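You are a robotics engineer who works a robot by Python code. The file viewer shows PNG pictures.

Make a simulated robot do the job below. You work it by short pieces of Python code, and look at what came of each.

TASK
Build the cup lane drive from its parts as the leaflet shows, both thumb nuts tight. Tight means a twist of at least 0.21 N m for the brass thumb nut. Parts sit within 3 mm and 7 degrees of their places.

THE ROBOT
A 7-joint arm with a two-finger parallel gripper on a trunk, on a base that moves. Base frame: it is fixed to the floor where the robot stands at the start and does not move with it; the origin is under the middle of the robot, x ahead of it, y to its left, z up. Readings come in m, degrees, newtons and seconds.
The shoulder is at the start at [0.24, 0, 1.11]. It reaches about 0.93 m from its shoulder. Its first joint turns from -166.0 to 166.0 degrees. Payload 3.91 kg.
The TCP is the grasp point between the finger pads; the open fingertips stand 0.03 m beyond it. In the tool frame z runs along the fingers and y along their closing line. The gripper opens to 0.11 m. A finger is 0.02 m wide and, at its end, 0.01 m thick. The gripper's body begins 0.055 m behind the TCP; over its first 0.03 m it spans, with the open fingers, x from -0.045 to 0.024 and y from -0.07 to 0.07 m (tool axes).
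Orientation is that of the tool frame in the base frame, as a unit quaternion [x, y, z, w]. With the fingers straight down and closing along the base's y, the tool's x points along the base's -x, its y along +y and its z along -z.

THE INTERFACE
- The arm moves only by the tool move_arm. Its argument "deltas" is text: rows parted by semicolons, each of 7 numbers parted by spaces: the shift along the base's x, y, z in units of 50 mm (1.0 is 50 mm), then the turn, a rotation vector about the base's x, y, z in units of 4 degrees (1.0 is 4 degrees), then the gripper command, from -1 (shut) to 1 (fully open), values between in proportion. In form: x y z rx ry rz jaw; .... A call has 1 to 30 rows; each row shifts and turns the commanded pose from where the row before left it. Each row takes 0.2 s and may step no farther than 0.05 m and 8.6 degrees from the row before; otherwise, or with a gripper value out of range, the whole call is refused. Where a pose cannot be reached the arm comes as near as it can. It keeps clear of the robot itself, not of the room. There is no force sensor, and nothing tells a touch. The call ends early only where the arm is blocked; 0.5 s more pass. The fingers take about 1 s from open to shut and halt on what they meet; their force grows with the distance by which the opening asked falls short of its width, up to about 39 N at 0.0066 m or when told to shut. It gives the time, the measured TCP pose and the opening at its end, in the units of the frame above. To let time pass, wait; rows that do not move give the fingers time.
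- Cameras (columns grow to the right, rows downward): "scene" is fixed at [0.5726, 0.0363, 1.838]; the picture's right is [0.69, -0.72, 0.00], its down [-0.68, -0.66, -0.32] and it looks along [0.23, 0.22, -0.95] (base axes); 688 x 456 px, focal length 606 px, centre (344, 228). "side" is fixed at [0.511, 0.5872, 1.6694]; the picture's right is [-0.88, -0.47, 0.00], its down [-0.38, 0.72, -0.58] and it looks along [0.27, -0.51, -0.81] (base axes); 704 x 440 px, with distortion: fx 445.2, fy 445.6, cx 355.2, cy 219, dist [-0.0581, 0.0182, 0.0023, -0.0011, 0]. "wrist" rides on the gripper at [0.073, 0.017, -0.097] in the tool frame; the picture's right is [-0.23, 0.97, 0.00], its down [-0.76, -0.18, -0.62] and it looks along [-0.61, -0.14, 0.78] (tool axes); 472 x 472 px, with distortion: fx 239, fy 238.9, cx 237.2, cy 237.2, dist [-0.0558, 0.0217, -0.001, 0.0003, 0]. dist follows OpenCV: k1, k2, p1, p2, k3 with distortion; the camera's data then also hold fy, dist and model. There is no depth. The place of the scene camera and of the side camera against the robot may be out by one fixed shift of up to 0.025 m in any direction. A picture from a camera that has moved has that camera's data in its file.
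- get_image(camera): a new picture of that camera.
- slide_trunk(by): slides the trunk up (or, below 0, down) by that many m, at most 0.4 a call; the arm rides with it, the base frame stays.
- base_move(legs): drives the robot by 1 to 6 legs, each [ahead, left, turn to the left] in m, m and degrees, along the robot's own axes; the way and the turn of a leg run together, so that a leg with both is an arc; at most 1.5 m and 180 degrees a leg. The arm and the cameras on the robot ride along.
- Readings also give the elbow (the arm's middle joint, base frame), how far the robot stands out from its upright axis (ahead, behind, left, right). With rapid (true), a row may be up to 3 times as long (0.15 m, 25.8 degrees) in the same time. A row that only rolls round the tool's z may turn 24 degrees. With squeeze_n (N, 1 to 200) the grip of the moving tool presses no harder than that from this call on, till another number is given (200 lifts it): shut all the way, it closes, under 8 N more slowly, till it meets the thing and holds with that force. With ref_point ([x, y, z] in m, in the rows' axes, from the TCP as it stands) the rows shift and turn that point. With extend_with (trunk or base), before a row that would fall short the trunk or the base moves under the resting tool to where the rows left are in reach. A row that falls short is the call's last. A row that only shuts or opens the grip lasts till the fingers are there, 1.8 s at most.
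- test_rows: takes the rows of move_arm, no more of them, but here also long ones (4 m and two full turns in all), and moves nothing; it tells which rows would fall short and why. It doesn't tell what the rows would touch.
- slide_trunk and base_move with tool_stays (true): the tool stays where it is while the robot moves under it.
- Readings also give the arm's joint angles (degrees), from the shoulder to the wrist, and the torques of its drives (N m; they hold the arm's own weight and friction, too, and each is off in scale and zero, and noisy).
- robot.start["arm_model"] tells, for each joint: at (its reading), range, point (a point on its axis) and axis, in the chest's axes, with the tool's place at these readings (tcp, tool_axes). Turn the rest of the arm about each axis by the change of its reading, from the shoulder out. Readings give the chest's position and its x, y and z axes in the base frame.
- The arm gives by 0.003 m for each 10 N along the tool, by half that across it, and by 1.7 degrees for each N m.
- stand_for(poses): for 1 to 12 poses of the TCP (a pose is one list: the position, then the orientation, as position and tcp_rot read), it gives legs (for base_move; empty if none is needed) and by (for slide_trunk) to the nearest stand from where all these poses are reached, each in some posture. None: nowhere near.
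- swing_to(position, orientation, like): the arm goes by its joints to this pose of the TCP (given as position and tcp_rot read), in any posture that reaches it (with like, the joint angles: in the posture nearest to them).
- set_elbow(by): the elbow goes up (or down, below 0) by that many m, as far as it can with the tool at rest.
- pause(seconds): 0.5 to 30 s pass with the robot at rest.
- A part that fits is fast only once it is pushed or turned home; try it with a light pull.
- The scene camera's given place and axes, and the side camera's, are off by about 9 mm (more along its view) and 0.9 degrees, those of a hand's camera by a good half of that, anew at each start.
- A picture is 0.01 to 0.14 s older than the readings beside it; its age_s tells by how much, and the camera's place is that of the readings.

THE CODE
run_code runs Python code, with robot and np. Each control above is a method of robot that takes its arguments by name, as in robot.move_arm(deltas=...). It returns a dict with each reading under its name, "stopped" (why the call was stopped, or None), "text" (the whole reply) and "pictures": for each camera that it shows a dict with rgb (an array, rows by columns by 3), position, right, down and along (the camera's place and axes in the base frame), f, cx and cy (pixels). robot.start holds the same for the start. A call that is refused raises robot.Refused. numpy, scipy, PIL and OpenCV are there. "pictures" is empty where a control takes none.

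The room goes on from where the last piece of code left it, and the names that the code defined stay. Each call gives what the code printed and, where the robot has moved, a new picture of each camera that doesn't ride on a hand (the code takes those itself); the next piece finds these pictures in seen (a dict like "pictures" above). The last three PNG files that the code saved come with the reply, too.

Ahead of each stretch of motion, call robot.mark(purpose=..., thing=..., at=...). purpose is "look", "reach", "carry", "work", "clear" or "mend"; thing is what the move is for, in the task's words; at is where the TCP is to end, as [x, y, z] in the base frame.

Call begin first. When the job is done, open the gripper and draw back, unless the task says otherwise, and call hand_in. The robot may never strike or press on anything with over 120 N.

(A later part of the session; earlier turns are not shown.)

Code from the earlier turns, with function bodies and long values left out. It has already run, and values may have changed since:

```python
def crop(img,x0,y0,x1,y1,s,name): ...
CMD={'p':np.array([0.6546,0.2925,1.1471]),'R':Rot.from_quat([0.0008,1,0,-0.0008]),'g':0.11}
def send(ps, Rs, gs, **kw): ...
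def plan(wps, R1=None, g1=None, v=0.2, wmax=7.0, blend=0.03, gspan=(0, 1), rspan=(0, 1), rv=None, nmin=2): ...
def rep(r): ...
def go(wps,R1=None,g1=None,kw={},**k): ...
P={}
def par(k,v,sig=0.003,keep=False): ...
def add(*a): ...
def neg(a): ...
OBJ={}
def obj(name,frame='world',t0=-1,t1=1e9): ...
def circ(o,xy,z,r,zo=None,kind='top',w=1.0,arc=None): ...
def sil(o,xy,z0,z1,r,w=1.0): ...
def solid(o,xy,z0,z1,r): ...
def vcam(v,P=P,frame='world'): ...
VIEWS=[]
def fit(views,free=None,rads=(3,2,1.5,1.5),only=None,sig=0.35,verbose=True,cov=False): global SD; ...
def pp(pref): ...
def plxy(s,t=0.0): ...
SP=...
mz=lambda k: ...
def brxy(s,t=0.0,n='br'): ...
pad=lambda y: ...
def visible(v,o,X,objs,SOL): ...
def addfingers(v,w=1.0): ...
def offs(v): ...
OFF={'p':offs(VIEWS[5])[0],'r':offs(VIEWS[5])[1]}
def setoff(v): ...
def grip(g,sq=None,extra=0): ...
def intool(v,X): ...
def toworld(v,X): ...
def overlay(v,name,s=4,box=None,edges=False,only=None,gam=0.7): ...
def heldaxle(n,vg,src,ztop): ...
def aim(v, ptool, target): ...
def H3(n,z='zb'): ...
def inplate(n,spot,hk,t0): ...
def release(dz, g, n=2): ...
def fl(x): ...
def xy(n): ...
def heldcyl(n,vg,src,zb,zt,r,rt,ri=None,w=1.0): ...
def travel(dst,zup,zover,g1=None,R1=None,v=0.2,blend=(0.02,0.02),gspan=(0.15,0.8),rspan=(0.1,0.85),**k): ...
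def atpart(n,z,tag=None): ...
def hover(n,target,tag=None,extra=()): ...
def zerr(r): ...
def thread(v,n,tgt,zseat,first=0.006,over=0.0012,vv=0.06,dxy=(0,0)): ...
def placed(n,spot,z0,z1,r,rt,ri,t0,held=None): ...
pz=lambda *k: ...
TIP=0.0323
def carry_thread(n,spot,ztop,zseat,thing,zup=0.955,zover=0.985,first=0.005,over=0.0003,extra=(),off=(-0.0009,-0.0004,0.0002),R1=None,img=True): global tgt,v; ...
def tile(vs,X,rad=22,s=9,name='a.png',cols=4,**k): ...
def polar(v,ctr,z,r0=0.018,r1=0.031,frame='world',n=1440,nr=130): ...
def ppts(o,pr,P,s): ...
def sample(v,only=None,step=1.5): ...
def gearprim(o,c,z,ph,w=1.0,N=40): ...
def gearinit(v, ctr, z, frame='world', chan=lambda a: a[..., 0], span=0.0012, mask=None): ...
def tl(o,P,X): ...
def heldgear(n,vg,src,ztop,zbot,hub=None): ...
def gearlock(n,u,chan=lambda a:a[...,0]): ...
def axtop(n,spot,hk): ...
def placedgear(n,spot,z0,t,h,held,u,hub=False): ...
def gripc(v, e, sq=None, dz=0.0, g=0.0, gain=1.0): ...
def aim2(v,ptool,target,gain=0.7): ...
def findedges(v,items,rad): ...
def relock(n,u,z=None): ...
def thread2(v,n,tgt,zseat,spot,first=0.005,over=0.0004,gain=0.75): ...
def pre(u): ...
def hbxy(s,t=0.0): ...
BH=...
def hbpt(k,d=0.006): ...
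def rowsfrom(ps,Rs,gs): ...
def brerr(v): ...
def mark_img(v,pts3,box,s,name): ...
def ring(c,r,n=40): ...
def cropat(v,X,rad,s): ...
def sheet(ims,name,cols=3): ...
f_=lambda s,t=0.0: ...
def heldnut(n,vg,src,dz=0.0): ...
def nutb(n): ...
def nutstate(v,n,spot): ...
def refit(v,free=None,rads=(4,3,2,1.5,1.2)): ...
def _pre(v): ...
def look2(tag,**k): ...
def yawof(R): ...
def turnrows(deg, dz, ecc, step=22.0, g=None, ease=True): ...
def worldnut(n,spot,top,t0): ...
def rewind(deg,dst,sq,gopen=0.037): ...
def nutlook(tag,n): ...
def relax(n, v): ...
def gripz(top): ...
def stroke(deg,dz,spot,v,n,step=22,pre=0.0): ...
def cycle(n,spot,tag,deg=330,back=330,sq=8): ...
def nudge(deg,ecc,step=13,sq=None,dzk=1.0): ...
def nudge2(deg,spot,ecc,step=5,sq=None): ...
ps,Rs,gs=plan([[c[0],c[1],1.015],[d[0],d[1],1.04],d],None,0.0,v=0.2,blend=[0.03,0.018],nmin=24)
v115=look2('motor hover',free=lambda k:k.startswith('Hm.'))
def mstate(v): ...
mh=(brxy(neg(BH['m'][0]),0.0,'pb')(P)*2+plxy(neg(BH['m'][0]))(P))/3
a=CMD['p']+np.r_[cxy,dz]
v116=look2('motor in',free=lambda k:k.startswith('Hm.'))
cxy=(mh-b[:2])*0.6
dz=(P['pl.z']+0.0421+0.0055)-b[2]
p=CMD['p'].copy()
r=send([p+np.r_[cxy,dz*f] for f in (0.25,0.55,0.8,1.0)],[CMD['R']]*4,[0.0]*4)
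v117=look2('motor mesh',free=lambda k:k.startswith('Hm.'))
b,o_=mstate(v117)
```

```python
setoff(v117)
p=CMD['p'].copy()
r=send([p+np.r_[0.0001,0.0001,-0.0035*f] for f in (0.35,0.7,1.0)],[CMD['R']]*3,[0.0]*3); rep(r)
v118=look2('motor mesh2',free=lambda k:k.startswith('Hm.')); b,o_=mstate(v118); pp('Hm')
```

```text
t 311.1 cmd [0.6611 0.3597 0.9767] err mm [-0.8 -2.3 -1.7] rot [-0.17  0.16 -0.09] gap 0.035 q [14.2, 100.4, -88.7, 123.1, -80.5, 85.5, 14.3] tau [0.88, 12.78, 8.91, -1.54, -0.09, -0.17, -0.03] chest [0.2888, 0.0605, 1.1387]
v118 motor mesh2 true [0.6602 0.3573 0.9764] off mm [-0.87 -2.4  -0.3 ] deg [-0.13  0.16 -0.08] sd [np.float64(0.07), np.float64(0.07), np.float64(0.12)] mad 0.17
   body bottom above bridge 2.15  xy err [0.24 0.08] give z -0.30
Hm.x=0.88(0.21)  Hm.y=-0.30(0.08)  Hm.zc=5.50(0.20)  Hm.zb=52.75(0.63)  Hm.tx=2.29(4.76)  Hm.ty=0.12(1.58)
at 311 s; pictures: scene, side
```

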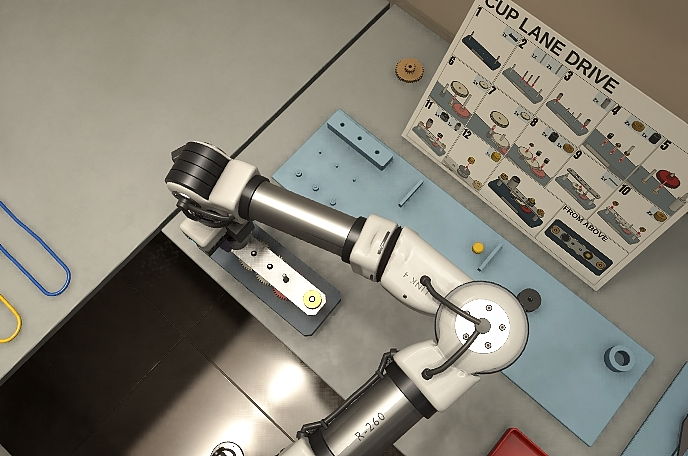

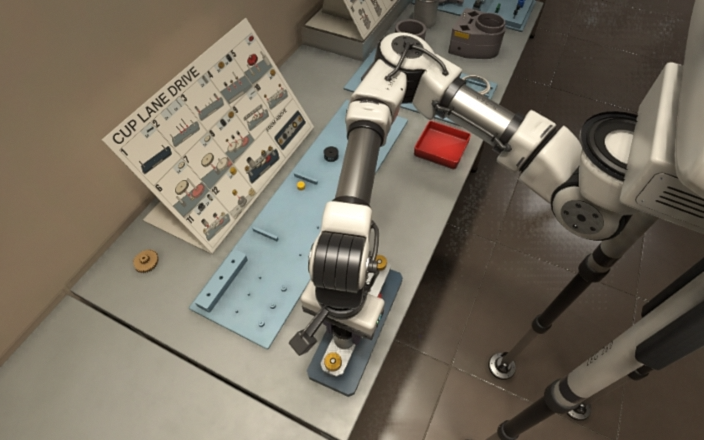

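```python
p=CMD['p'].copy()
r=send([p+np.r_[0,0,-0.0045*f] for f in (0.35,0.7,1.0)],[CMD['R']]*3,[0.0]*3); rep(r)
OFF['p'][2]=0.0012
v119=look2('motor seat',free=lambda k:k.startswith('Hm.')); b,o_=mstate(v119); pp('Hm')
overlay(v119,'a.png',2)
crop(v119['rgb'],190,120,300,260,8,'b.png')
```

```text
t 312.1 cmd [0.6611 0.3597 0.9722] err mm [-1.6 -3.9  0.7] rot [-0.24 -0.09 -0.  ] gap 0.035 q [14.2, 100.2, -89.2, 123.3, -81.0, 85.2, 14.5] tau [0.31, 12.09, 8.29, -2.06, 0.07, -0.02, 0.03] chest [0.2888, 0.0605, 1.1387]
v119 motor seat true [0.6599 0.357  0.9727] off mm [-1.21 -2.68  0.52] deg [-0.13 -0.01 -0.08] sd [np.float64(0.07), np.float64(0.07), np.float64(0.12)] mad 0.16
   body bottom above bridge -1.54  xy err [ 0.09 -0.17] give z 0.52
Hm.x=0.92(0.25)  Hm.y=-0.28(0.10)  Hm.zc=5.45(0.20)  Hm.zb=54.21(2.00)  Hm.tx=2.24(5.20)  Hm.ty=0.38(1.75)
at 312 s; pictures: scene, side, a.png, b.png
```

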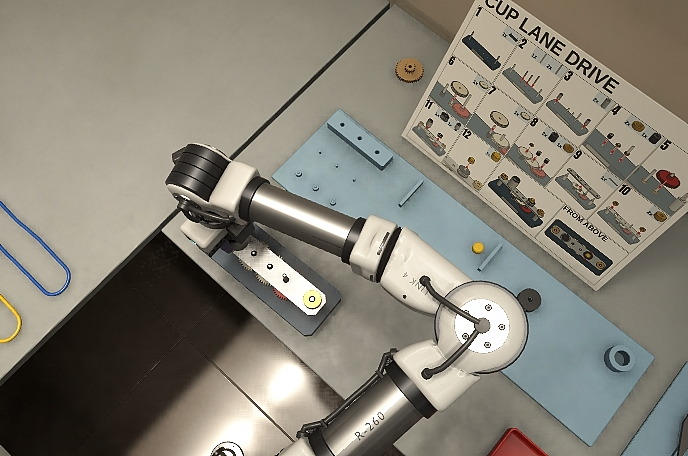

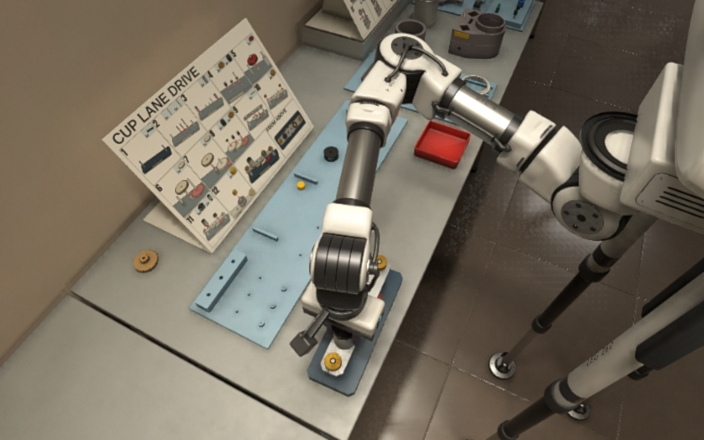

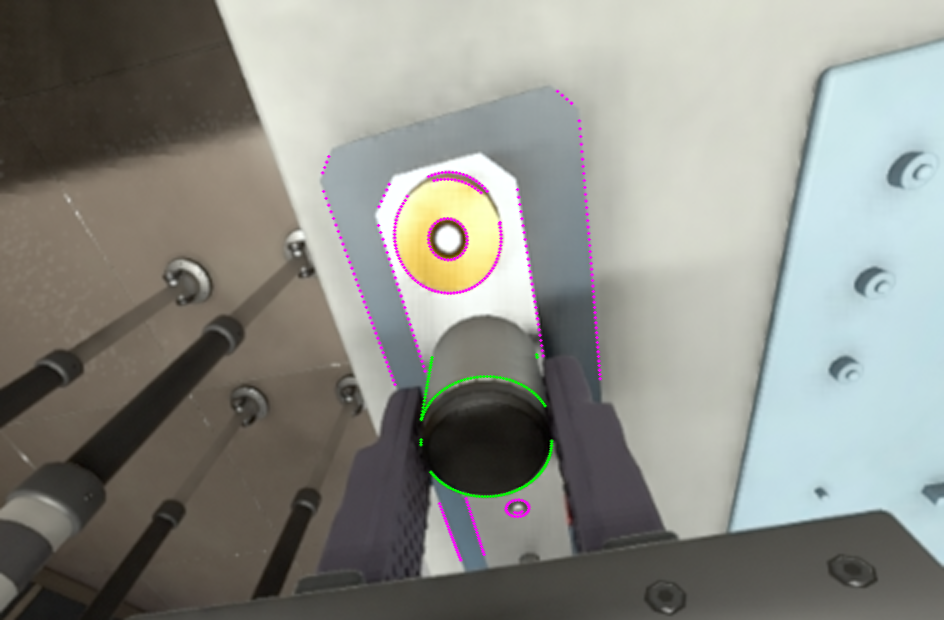

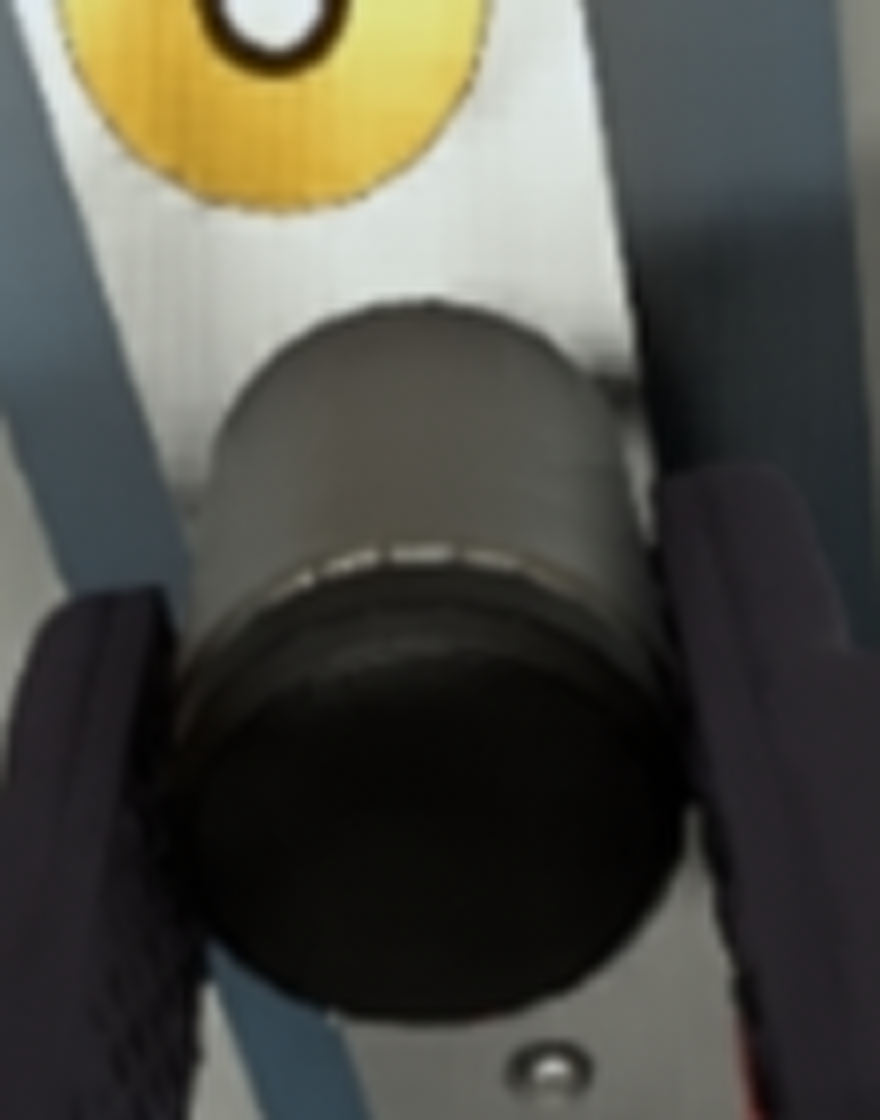

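```python
p=CMD['p'].copy()
r=send([p+np.r_[0,0,-0.003*f] for f in (0.5,1.0)],[CMD['R']]*2,[0.0]*2); rep(r)
OFF['p'][2]=0.003
v120=look2('motor press',free=lambda k:k.startswith('Hm.')); b,o_=mstate(v120); pp('Hm')
```

```text
t 312.7 cmd [0.6611 0.3597 0.9692] err mm [-1.6 -3.8  3.7] rot [-0.24 -0.09 -0.  ] gap 0.035 q [14.1, 100.2, -89.3, 123.2, -81.1, 85.2, 14.5] tau [0.17, 10.49, 5.54, -1.39, -0.13, -0.22, -0.03] chest [0.2885, 0.0603, 1.1389]
v120 motor press true [0.6598 0.357  0.9728] off mm [-1.26 -2.65  3.56] deg [-0.14 -0.04 -0.08] sd [np.float64(0.07), np.float64(0.06), np.float64(0.12)] mad 0.16
   body bottom above bridge -1.49  xy err [ 0.08 -0.11] give z 3.56
Hm.x=0.94(0.25)  Hm.y=-0.26(0.10)  Hm.zc=5.44(0.20)  Hm.zb=54.21(2.00)  Hm.tx=2.43(5.24)  Hm.ty=0.41(1.76)
at 313 s; pictures: scene, side
```

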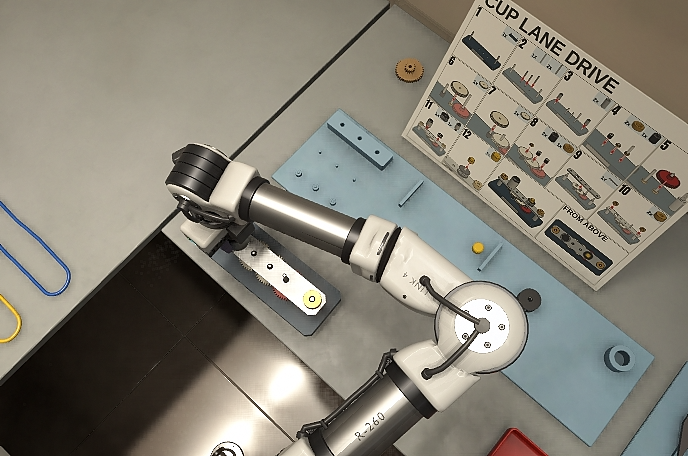

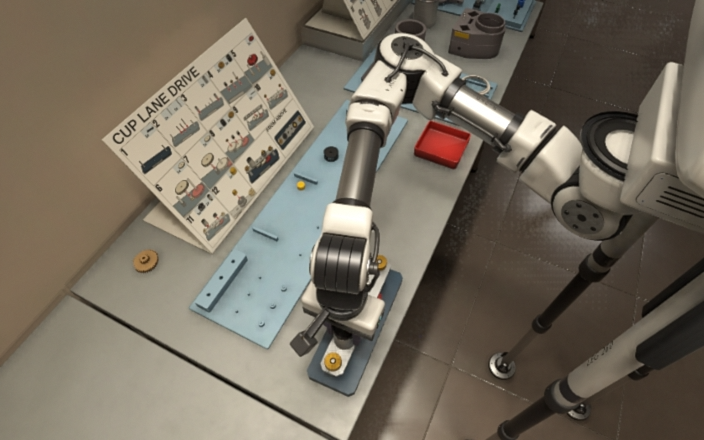

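```python
OBJ['Hm']['t1']=v120['t']
ztop=toworld(v120,np.array([P['Hm.x'],P['Hm.y'],P['Hm.zc']]))[2]-P['pl.z']; print('motor top',ztop)
o_=obj('Pm','world',v120['t']+0.5); par('Pm.x',mh[0],0.0005); par('Pm.y',mh[1],0.0005); par('Pm.z',ztop,0.001)
zs_=pz('Pm.z',P['mot.zb']-P['mot.zc'])
circ(o_,'Pm',pz('Pm.z'),'mot.rc',None,'top',0.5,arc=(-1,0.2)); sil(o_,'Pm',pz('pb.z'),zs_,'mot.rb',0.5); solid(o_,'Pm',pz('pb.z'),zs_,'mot.rb'); solid(o_,'Pm',zs_,pz('Pm.z'),'mot.rc')
robot.mark(purpose='clear',thing='motor',at=fl(CMD['p']+[0,0,0.045]))
r=release(0.0035,0.052); rep(r)
OFF['p']=np.array([-0.0012,-0.0020,-0.0003])
dst=np.r_[xy('pul'),P['mat.z']+0.0022+TIP]
robot.mark(purpose='reach',thing='black pulley',at=fl(dst))
c=CMD['p'].copy(); d=dst-OFF['p']
ps,Rs,gs=plan([[c[0],c[1],1.03],[d[0],d[1],0.96],d],None,0.054,v=0.2,blend=[0.018,0.03])
t=robot.test_rows(deltas=rowsfrom(ps,Rs,gs)); print(len(ps),t['text'])
print(np.round(ps,3))
```

```text
motor top 0.08936635938165649
t 313.8 cmd [0.6611 0.3597 0.9727] err mm [-1.6 -3.8  0.3] rot [-0.24 -0.09 -0.  ] gap 0.0521 q [14.2, 100.3, -89.2, 123.3, -81.0, 85.2, 14.5] tau [0.57, 11.92, 8.48, -1.59, 0.0, -0.08, -0.08] chest [0.2888, 0.0605, 1.1386]
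20 every row is in reach
[[ 0.661  0.36   0.977]
 [ 0.661  0.36   0.988]
 [ 0.661  0.36   1.007]
 [ 0.668  0.35   1.028]
 [ 0.686  0.321  1.023]
 [ 0.707  0.289  1.018]
 [ 0.727  0.257  1.012]
 [ 0.748  0.225  1.006]
 [ 0.768  0.193  1.001]
 [ 0.789  0.161  0.995]
 [ 0.809  0.129  0.989]
 [ 0.83   0.097  0.984]
 [ 0.85   0.065  0.978]
 [ 0.871  0.033  0.972]
 [ 0.891  0.001  0.967]
 [ 0.909 -0.027  0.958]
 [ 0.916 -0.038  0.935]
 [ 0.916 -0.038  0.916]
 [ 0.916 -0.038  0.905]
 [ 0.916 -0.038  0.901]]
at 314 s; pictures: scene, side
```

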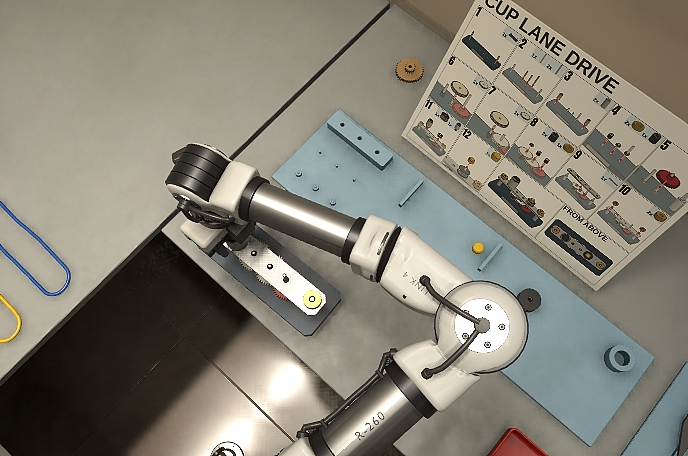

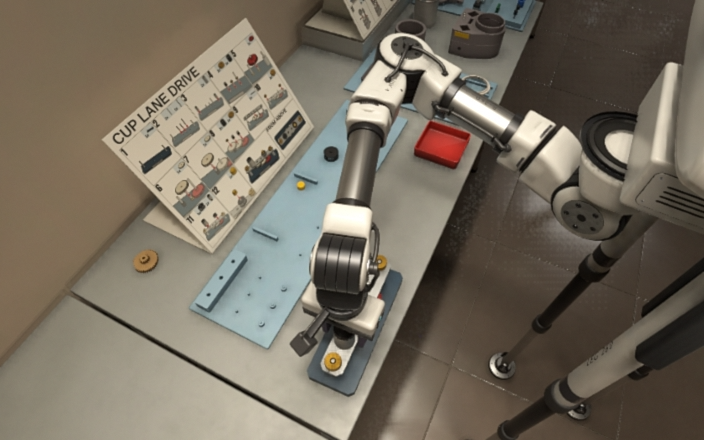

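```python
r=send(ps,Rs,gs); rep(r)
v121=look2('pulley down',free=lambda k:k in('pul.x','pul.y'))
e=intool(v121,np.r_[xy('pul'),P['mat.z']+P['pul.h']]); print(e*1e3)
overlay(v121,'a.png',2)
crop(v121['rgb'],190,150,300,250,8,'b.png')
```

```text
t 318.3 cmd [ 0.9163 -0.038   0.9008] err mm [-1.2 -2.2  0.3] rot [-0.07 -0.25 -0.  ] gap 0.053 q [58.5, 88.2, -93.6, 95.8, -92.4, 86.5, -57.0] tau [0.06, 15.48, 9.2, -0.39, -0.03, -0.13, -0.09] chest [0.2877, 0.0584, 1.142]
v121 pulley down true [ 0.9139 -0.0396  0.9011] off mm [-2.34 -1.6   0.25] deg [-0.   -0.32  0.06] sd [np.float64(0.19), np.float64(0.6), np.float64(0.15)] mad 0.47
[-0.0124  0.802  17.9935]
at 318 s; pictures: scene, side, a.png, b.png
```

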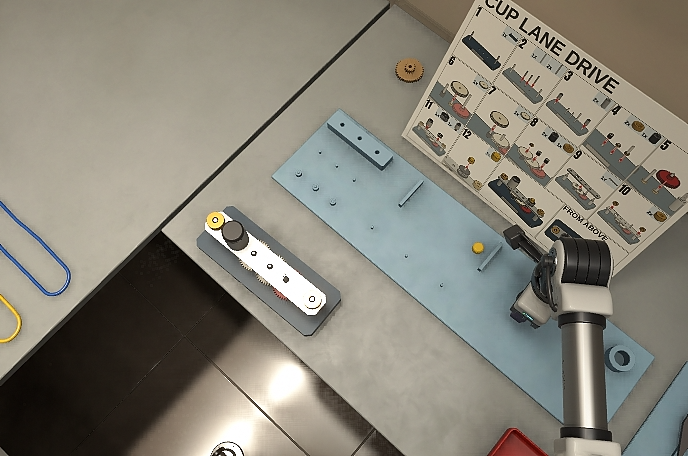

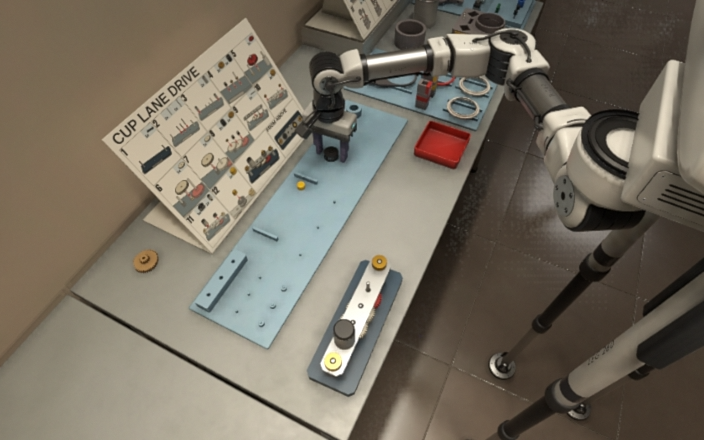

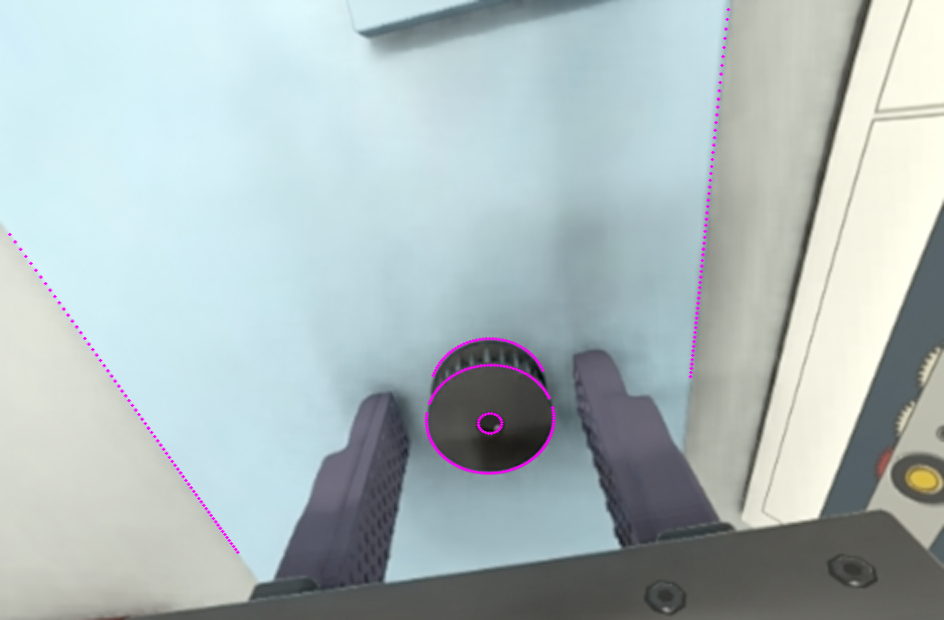

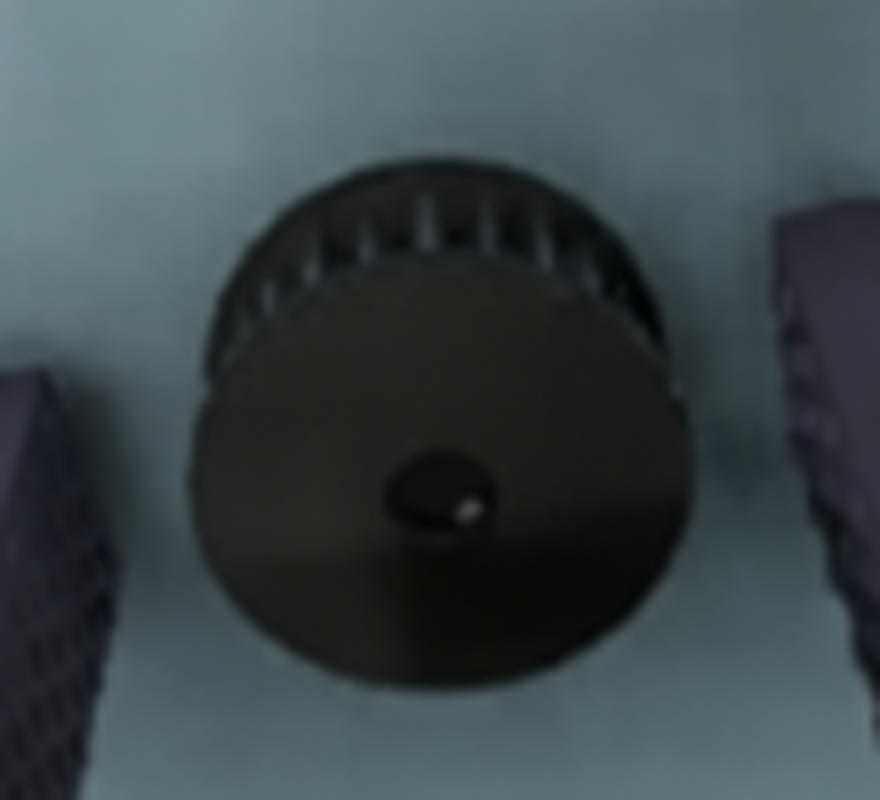

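```python
r=gripc(v121,e,sq=25,dz=-0.0013,gain=0.9)
heldcyl('Hpu',v121,'pul',P['mat.z']+0.0013,P['mat.z']+0.0013+P['pul.h'],'pul.r','pul.r','pul.ri')
par('Hpu.zb',P['Hpu.zb'],0.0005)
OFF['p']=np.array([-0.0010,-0.0023,-0.0005])
tgt=np.r_[SP['h3'](P),P['pl.z']+P['A.hl']+0.0035]
dst=tgt-CMD['R'].apply(H3('Hpu'))
robot.mark(purpose='carry',thing='black pulley',at=fl(dst-[0,0,0.0315]))
c=CMD['p'].copy(); d=dst-OFF['p']
ps,Rs,gs=plan([[c[0],c[1],0.965],[d[0],d[1],1.008],d],None,0.0,v=0.2,blend=[0.025,0.013],nmin=18)
t=robot.test_rows(deltas=rowsfrom(ps,Rs,gs)); print(len(ps),t['text'])
if 'every row' in t['text'] and 0.03<r['finger_gap']<0.038:
    r=send(ps,Rs,gs); rep(r)
    v122=look2('pulley hover',free=lambda k:k.startswith('Hpu.'))
    pp('Hpu'); print((toworld(v122,H3('Hpu'))-tgt)*1e3)
    overlay(v122,'a.png',2)
```

```text
t 319.7 cmd [ 0.9172 -0.0379  0.8995] err mm [-2.3 -2.   1. ] rot [-0.07 -0.25 -0.  ] gap 0.0348 q [58.4, 88.1, -93.7, 95.6, -92.5, 86.4, -57.1] tau [0.47, 15.92, 9.27, 0.11, 0.03, -0.01, 0.0] chest [0.2878, 0.0584, 1.142]
18 every row is in reach
t 323.6 cmd [0.6681 0.2597 0.9857] err mm [-2.4 -3.3 -0.3] rot [-0.07 -0.25 -0.  ] gap 0.0348 q [32.4, 98.6, -85.3, 134.7, -80.8, 87.4, 8.0] tau [0.91, 10.91, 7.81, -1.42, -0.03, -0.11, -0.1] chest [0.2887, 0.0607, 1.1451]
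v122 pulley hover true [0.6662 0.2568 0.9856] off mm [-1.98 -2.87 -0.1 ] deg [ 0.03 -0.16  0.03] sd [np.float64(0.07), np.float64(0.1), np.float64(0.09)] mad 0.23
Hpu.x=-0.07(0.17)  Hpu.y=-0.33(0.08)  Hpu.zb=34.50(0.27)  Hpu.tx=2.18(3.73)  Hpu.ty=0.22(1.97)
[-1.1077 -0.6447 -0.3435]
at 324 s; pictures: scene, side, a.png
```

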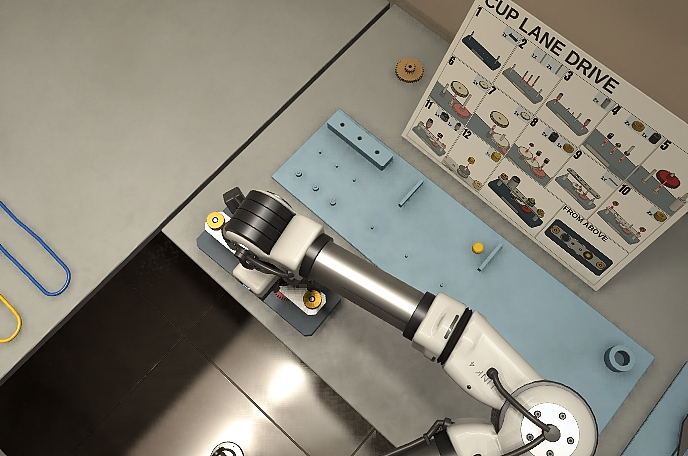

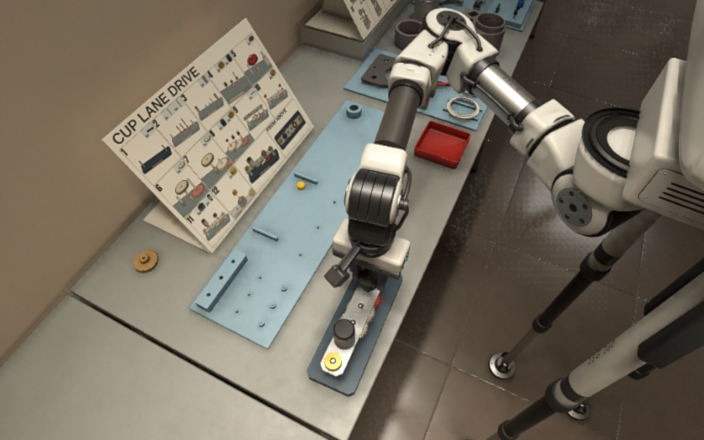

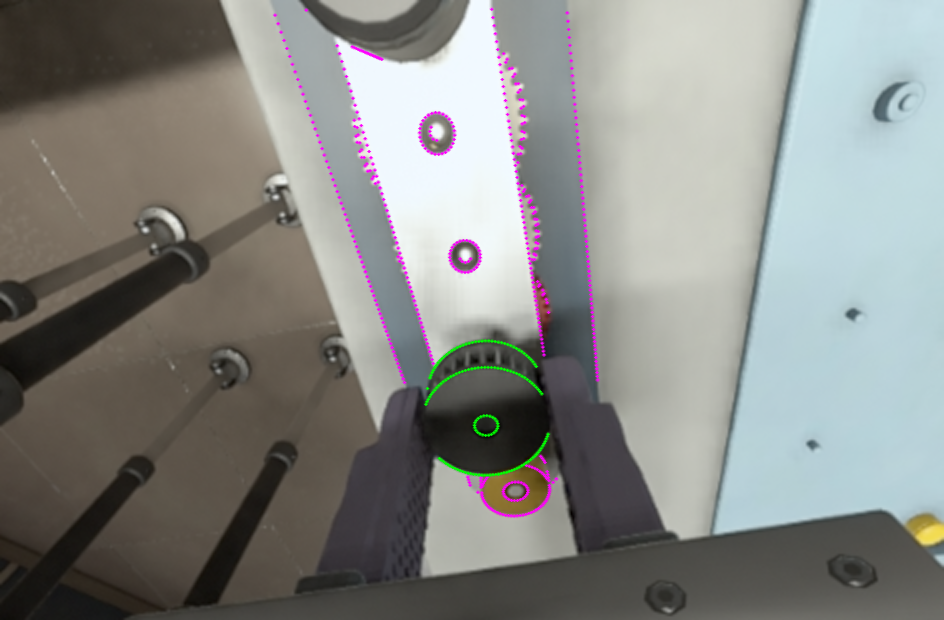

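```python
VV={v['n']:v for v in VIEWS}
vs=[VV[n] for n in ['v75','v104','v106','v108','v110','v112','v113','v115','v116']]
for v in vs:
    P_old=(P['A3c.tx'],P['A3c.ty'])
fit(vs,free=lambda k:k in('A3c.tx','A3c.ty'),rads=(2,1.5,1.2),verbose=False); pp('A3c')
at=axtop('A3c','h3','A.hl'); print(at, (at[:2]-SP['h3'](P))*1e3)
print('bridge hole',(brxy(neg(BH['h3'][0]),0.0,'pb')(P)-SP['h3'](P))*1e3)
tile([VV[n] for n in ['v75','v104','v110','v113']],at-[0,0,0.008],rad=26,s=7)
```

```text
A3c.tx=2.24(0.48)  A3c.ty=-2.01(0.87)
[0.6672 0.2573 0.9479] [ 0.1177 -0.1056]
bridge hole [-0.1963 -0.4877]
at 324 s; pictures: a.png
```

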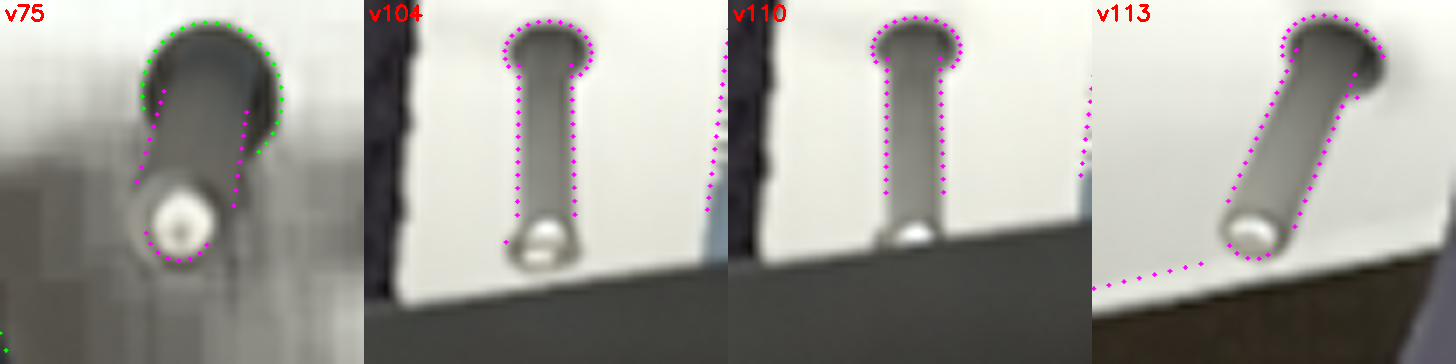

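```python
setoff(v122)
tgt=np.r_[at[:2]+[0,-0.0001],at[2]]
a=aim2(v122,H3('Hpu'),tgt,0.75)
r=go([a+[0,0,0.0015],a-[0,0,0.005]],v=0.025,blend=0.001)
v123=look2('pulley entered',free=lambda k:k.startswith('Hpu.')); d=toworld(v123,H3('Hpu'))-tgt; print('entered mm',np.round(d*1e3,2)); pp('Hpu')
if d[2]<-0.0034:
    setoff(v123)
    a=aim2(v123,H3('Hpu'),np.r_[SP['h3'](P)+[0,-0.0002],P['pl.z']+0.0421-0.0008],0.6)
    r=go([a],v=0.045)
    v124=look2('pulley seated',free=lambda k:k.startswith('Hpu.')); print('bottom - plate mm',np.round((toworld(v124,H3('Hpu'))-np.r_[SP['h3'](P),P['pl.z']])*1e3,2)); pp('Hpu')
    overlay(v124,'a.png',2)
else: overlay(v123,'a.png',2)
```

```text
t 324.7 cmd [0.6691 0.26   0.9775] err mm [-2.9 -2.6 -0.1] rot [-0.07 -0.25 -0.  ] gap 0.0348 q [32.2, 98.2, -86.6, 134.7, -82.0, 86.8, 8.1] tau [0.36, 11.35, 8.14, -1.35, 0.05, -0.13, -0.04] chest [0.2887, 0.0605, 1.145]
v123 pulley entered true [0.6669 0.2573 0.9774] off mm [-2.11 -2.77 -0.14] deg [-0.05 -0.12  0.03] sd [np.float64(0.06), np.float64(0.09), np.float64(0.09)] mad 0.24
entered mm [-0.56 -0.14 -5.07]
Hpu.x=-0.15(0.16)  Hpu.y=-0.44(0.08)  Hpu.zb=34.52(0.27)  Hpu.tx=1.76(3.71)  Hpu.ty=0.07(1.96)
t 326.0 cmd [0.6693 0.2601 0.9539] err mm [-4.  -2.8  0.1] rot [-0.07 -0.25 -0.  ] gap 0.0348 q [31.9, 96.8, -90.3, 135.0, -85.6, 85.1, 8.4] tau [0.39, 10.96, 7.64, -0.96, -0.08, -0.15, -0.01] chest [0.2887, 0.0606, 1.1451]
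v124 pulley seated true [0.6672 0.257  0.9543] off mm [-2.17 -3.13  0.38] deg [ 0.08 -0.16  0.05] sd [np.float64(0.04), np.float64(0.04), np.float64(0.07)] mad 0.21
bottom - plate mm [-0.23 -0.76 41.6 ]
Hpu.x=-0.37(0.20)  Hpu.y=-0.48(0.10)  Hpu.zb=34.75(0.28)  Hpu.tx=0.42(3.97)  Hpu.ty=0.18(1.99)
at 326 s; pictures: scene, side, a.png
```

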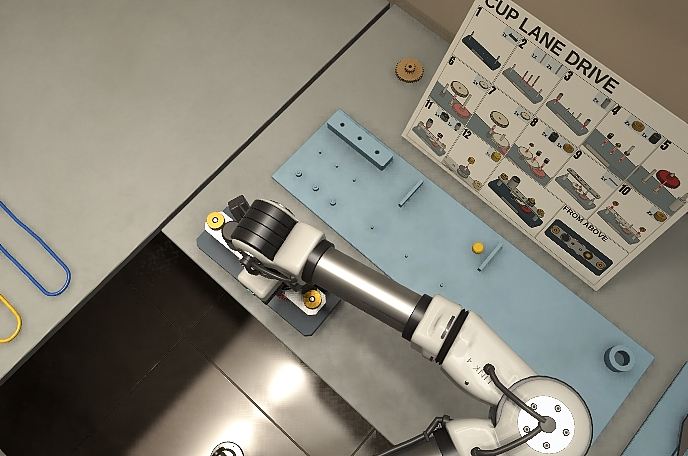

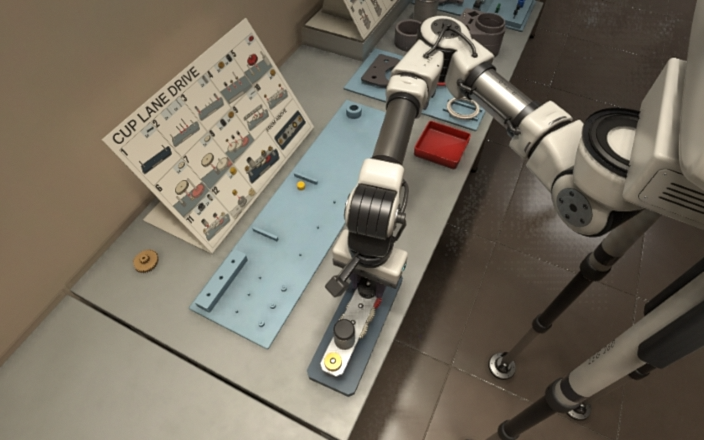

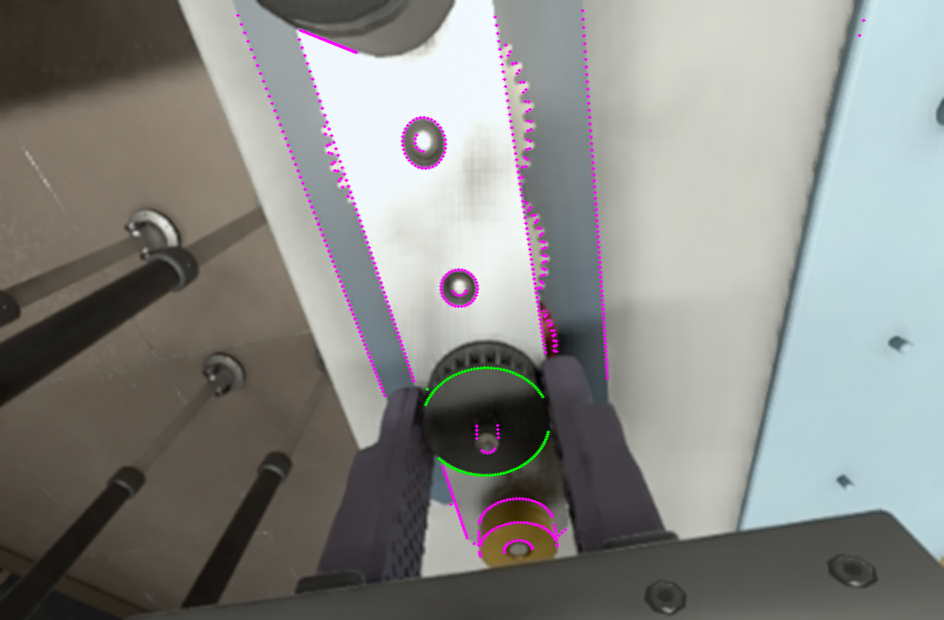

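```python
cam=vcam(VV['v57'])
for uv in [(631-472,779-640),(750-472,757-640)]:
    print([np.round(cam.onz(np.array([uv],float),P['mat.z']+h),4) for h in (0.006,0.012)])
placed('Ppu','h3',pz('pb.z'),pz('pb.z','pul.h'),'pul.r','pul.r','pul.ri',v124['t'],'Hpu')
robot.mark(purpose='clear',thing='black pulley',at=fl(CMD['p']+[0,0,0.04]))
r=release(0.0005,0.046); rep(r)
OFF['p']=np.array([-0.0018,-0.0020,0.0])
dst=np.r_[xy('cap'),P['mat.z']+0.0025+TIP]
robot.mark(purpose='reach',thing='yellow cap',at=fl(dst))
c=CMD['p'].copy(); d=dst-OFF['p']
ps,Rs,gs=plan([[c[0],c[1],1.005],[d[0],d[1],0.955],d],None,0.032,v=0.2,blend=[0.016,0.025],gspan=(0.25,0.75),nmin=16)
t=robot.test_rows(deltas=rowsfrom(ps,Rs,gs)); print(len(ps),t['text'])
print(np.round(ps,3))
```

```text
[array([[0.9015, 0.0529, 0.872 ]]), array([[0.9037, 0.0544, 0.878 ]])]
[array([[0.9613, 0.0544, 0.872 ]]), array([[0.9606, 0.0558, 0.878 ]])]
t 326.8 cmd [0.6693 0.2601 0.9544] err mm [-3.5 -2.9  0.3] rot [-0.07 -0.25 -0.  ] gap 0.0458 q [32.0, 96.9, -90.2, 135.0, -85.4, 85.2, 8.4] tau [0.45, 11.29, 7.66, -1.13, 0.01, -0.03, -0.06] chest [0.2887, 0.0606, 1.1451]
16 every row is in reach
[[0.669 0.26  0.959]
 [0.669 0.26  0.972]
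 [0.67  0.26  0.993]
 [0.69  0.246 1.001]
 [0.718 0.226 0.996]
 [0.745 0.207 0.99 ]
 [0.773 0.187 0.985]
 [0.801 0.168 0.98 ]
 [0.829 0.148 0.974]
 [0.856 0.129 0.969]
 [0.884 0.109 0.964]
 [0.912 0.09  0.958]
 [0.929 0.078 0.939]
 [0.93  0.077 0.918]
 [0.93  0.077 0.905]
 [0.93  0.077 0.901]]
at 327 s; pictures: scene, side
```

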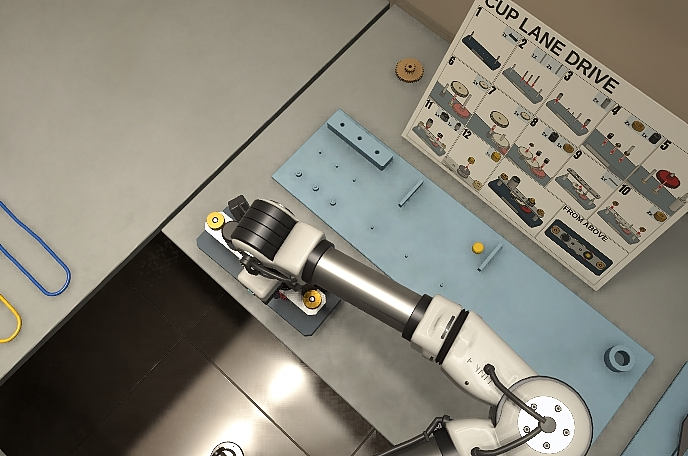

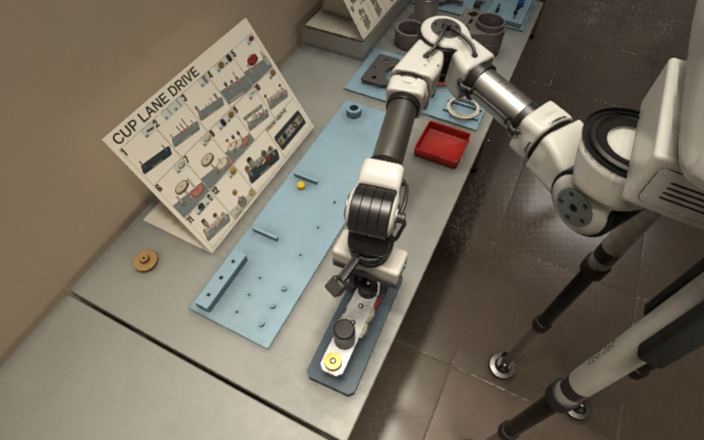

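```python
r=send(ps,Rs,gs); rep(r)
v125=look2('cap down',free=lambda k:k in('cap.x','cap.y'))
e=intool(v125,np.r_[xy('cap'),P['mat.z']+P['cap.z']]); print(e*1e3)
print([{k:(v(P) if callable(v) else v) for k,v in pr.items()} for pr in OBJ['cap']['prims']])
overlay(v125,'a.png',2)
overlay(v125,'b.png',12,box=(210,165,280,230))
```

```text
t 330.5 cmd [0.9298 0.0773 0.9008] err mm [-0.9 -4.5  0.4] rot [ 0.    0.   -0.25] gap 0.0319 q [45.4, 89.5, -95.1, 94.4, -90.8, 84.9, -45.2] tau [0.57, 16.35, 9.52, -0.14, 0.04, -0.05, -0.02] chest [0.2896, 0.0587, 1.1443]
v125 cap down true [0.9282 0.0739 0.9011] off mm [-1.59 -3.38  0.24] deg [ 0.09  0.02 -0.2 ] sd [np.float64(0.17), np.float64(0.6), np.float64(0.22)] mad 0.14
[ 1.0042 -0.3195 23.1723]
[{'t': 'circ', 'xy': array([0.9278, 0.0749]), 'z': np.float64(0.8766900080793825), 'r': np.float64(0.008853281865276298), 'zo': np.float64(0.8660186494229382), 'kind': 'top', 'w': 0.7, 'arc': (-1, 0.0)}, {'t': 'circ', 'xy': array([0.9278, 0.0749]), 'z': np.float64(0.8663186494229381), 'r': np.float64(0.008853281865276298), 'zo': np.float64(0.8778900080793824), 'kind': 'bot', 'w': 0.7, 'arc': None}, {'t': 'sil', 'xy': array([0.9278, 0.0749]), 'z0': np.float64(0.8660186494229382), 'z1': np.float64(0.8766900080793825), 'r': np.float64(0.008853281865276298), 'w': 1.0}]
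at 331 s; pictures: scene, side, a.png, b.png
```

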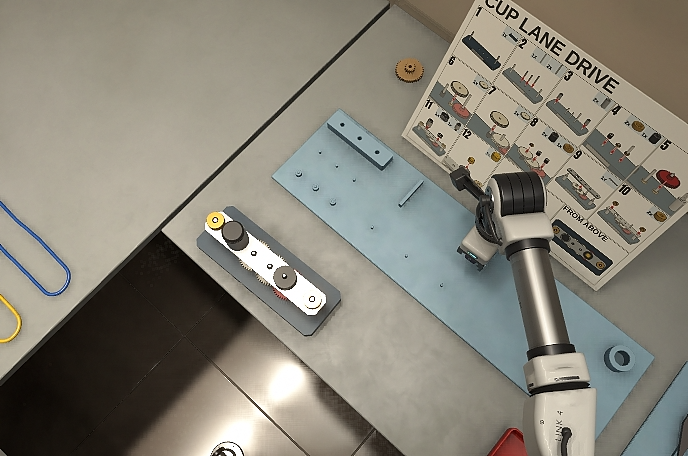

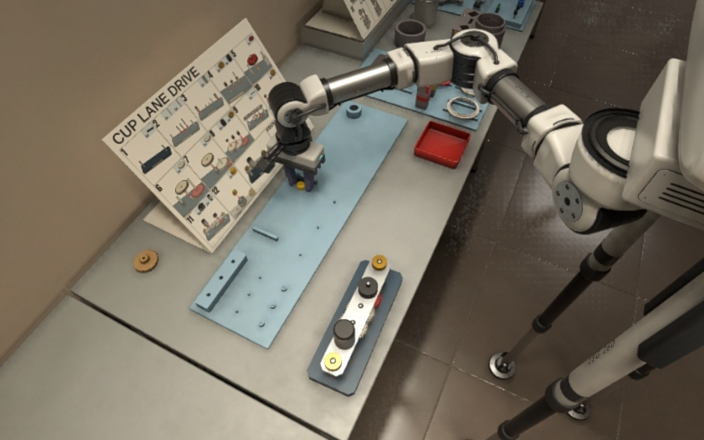

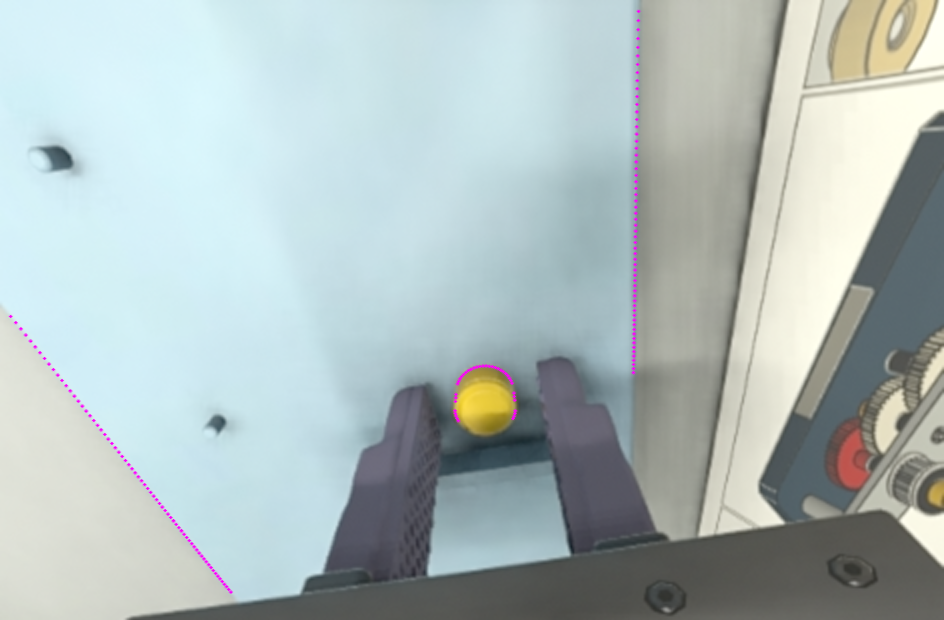

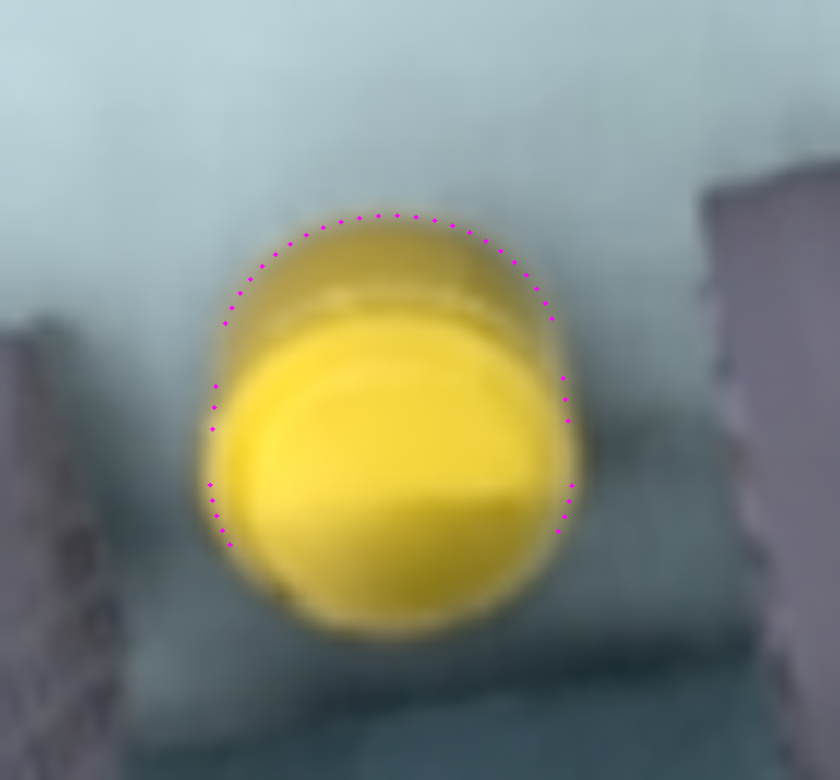

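```python
o_=OBJ['cap']; o_['prims']=[]; o_['solids']=[]
par('cap.zs',0.0107,0.002)
circ(o_,'cap',mz('cap.zs'),'cap.r',None,'top',1.0,arc=(-1,0.0)); circ(o_,'cap',add('mat.z',0.0003),'cap.r',mz('cap.zs'),'bot',1.0); sil(o_,'cap','mat.z',mz('cap.zs'),'cap.r',1.0)
solid(o_,'cap','mat.z',add('mat.z','cap.zs',-0.001),'cap.r')
fit([v125,VV['v57'],VV['v53']],free=lambda k:k in('cap.x','cap.y','cap.zs','cap.r') or k.startswith('v125.'),rads=(2,1.5,1.2),verbose=False); pp('cap')
e=intool(v125,np.r_[xy('cap'),P['mat.z']]); print(e*1e3)
overlay(v125,'b.png',12,box=(210,165,280,230))
r=grip(0.0,200)
n='Hc'; o_=obj(n,'tool',v125['t']+0.5)
par('Hc.x',e[0],0.0008); par('Hc.y',-0.0002,0.0005); par('Hc.zb',e[2],0.0002)
zs_=add('Hc.zb',-P['cap.zs'])
circ(o_,n,zs_,'cap.r',None,'top',1.0,arc=(-1,0.0)); circ(o_,n,add('Hc.zb',-0.0003),'cap.r',zs_,'bot',1.0); sil(o_,n,zs_,'Hc.zb','cap.r',1.0); solid(o_,n,add('Hc.zb',-P['cap.zs']+0.001),'Hc.zb','cap.r')
OBJ['cap']['t1']=v125['t']
OFF['p']=np.array([-0.0019,-0.0028,-0.0001])
tgt=np.r_[SP['h3'](P)+[0,-0.0002],P['pl.z']+P['A.hl']+0.0035]
dst=tgt-CMD['R'].apply(H3('Hc'))
robot.mark(purpose='carry',thing='yellow cap',at=fl(dst-[0,0,0.014]))
c=CMD['p'].copy(); d=dst-OFF['p']
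ps,Rs,gs=plan([[c[0],c[1],0.965],[d[0],d[1],1.008],d],None,0.0,v=0.2,blend=[0.025,0.013],nmin=16)
t=robot.test_rows(deltas=rowsfrom(ps,Rs,gs)); print(len(ps),t['text'])
if 'every row' in t['text'] and 0.014<r['finger_gap']<0.02:
    r=send(ps,Rs,gs); rep(r)
    v126=look2('cap hover',free=lambda k:k.startswith('Hc.'))
    pp('Hc'); print((toworld(v126,H3('Hc'))-tgt)*1e3)
    overlay(v126,'a.png',2)
```

```text
cap.z=11.87(0.00)  cap.r=8.86(0.03)  cap.x=928.03(0.03)  cap.y=75.31(0.03)  cap.rt=7.50(0.00)  cap.zs=10.79(0.17)
[ 1.0088 -0.2491 34.8645]
t 331.5 cmd [0.9298 0.0773 0.9008] err mm [-0.9 -4.5  0.5] rot [ 0.    0.   -0.25] gap 0.0167 q [45.4, 89.5, -95.1, 94.4, -90.8, 84.9, -45.2] tau [0.4, 15.82, 9.32, -0.42, 0.03, -0.04, -0.06] chest [0.2896, 0.0587, 1.1443]
16 every row is in reach
t 335.1 cmd [0.6692 0.259  0.9864] err mm [-1.9 -3.7  0. ] rot [ 0.    0.   -0.25] gap 0.0167 q [32.6, 98.5, -85.8, 134.6, -80.9, 87.0, 7.8] tau [0.29, 11.01, 7.71, -1.92, 0.03, -0.07, -0.08] chest [0.2887, 0.0601, 1.1492]
v126 cap hover true [0.6673 0.2562 0.9867] off mm [-1.93 -2.84  0.35] deg [ 0.08  0.1  -0.16] sd [np.float64(0.07), np.float64(0.1), np.float64(0.09)] mad 0.19
Hc.x=1.40(0.12)  Hc.y=-0.10(0.11)  Hc.zb=34.87(0.19)
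[-0.0066  0.4041  0.4491]
at 335 s; pictures: scene, side, b.png, a.png
```

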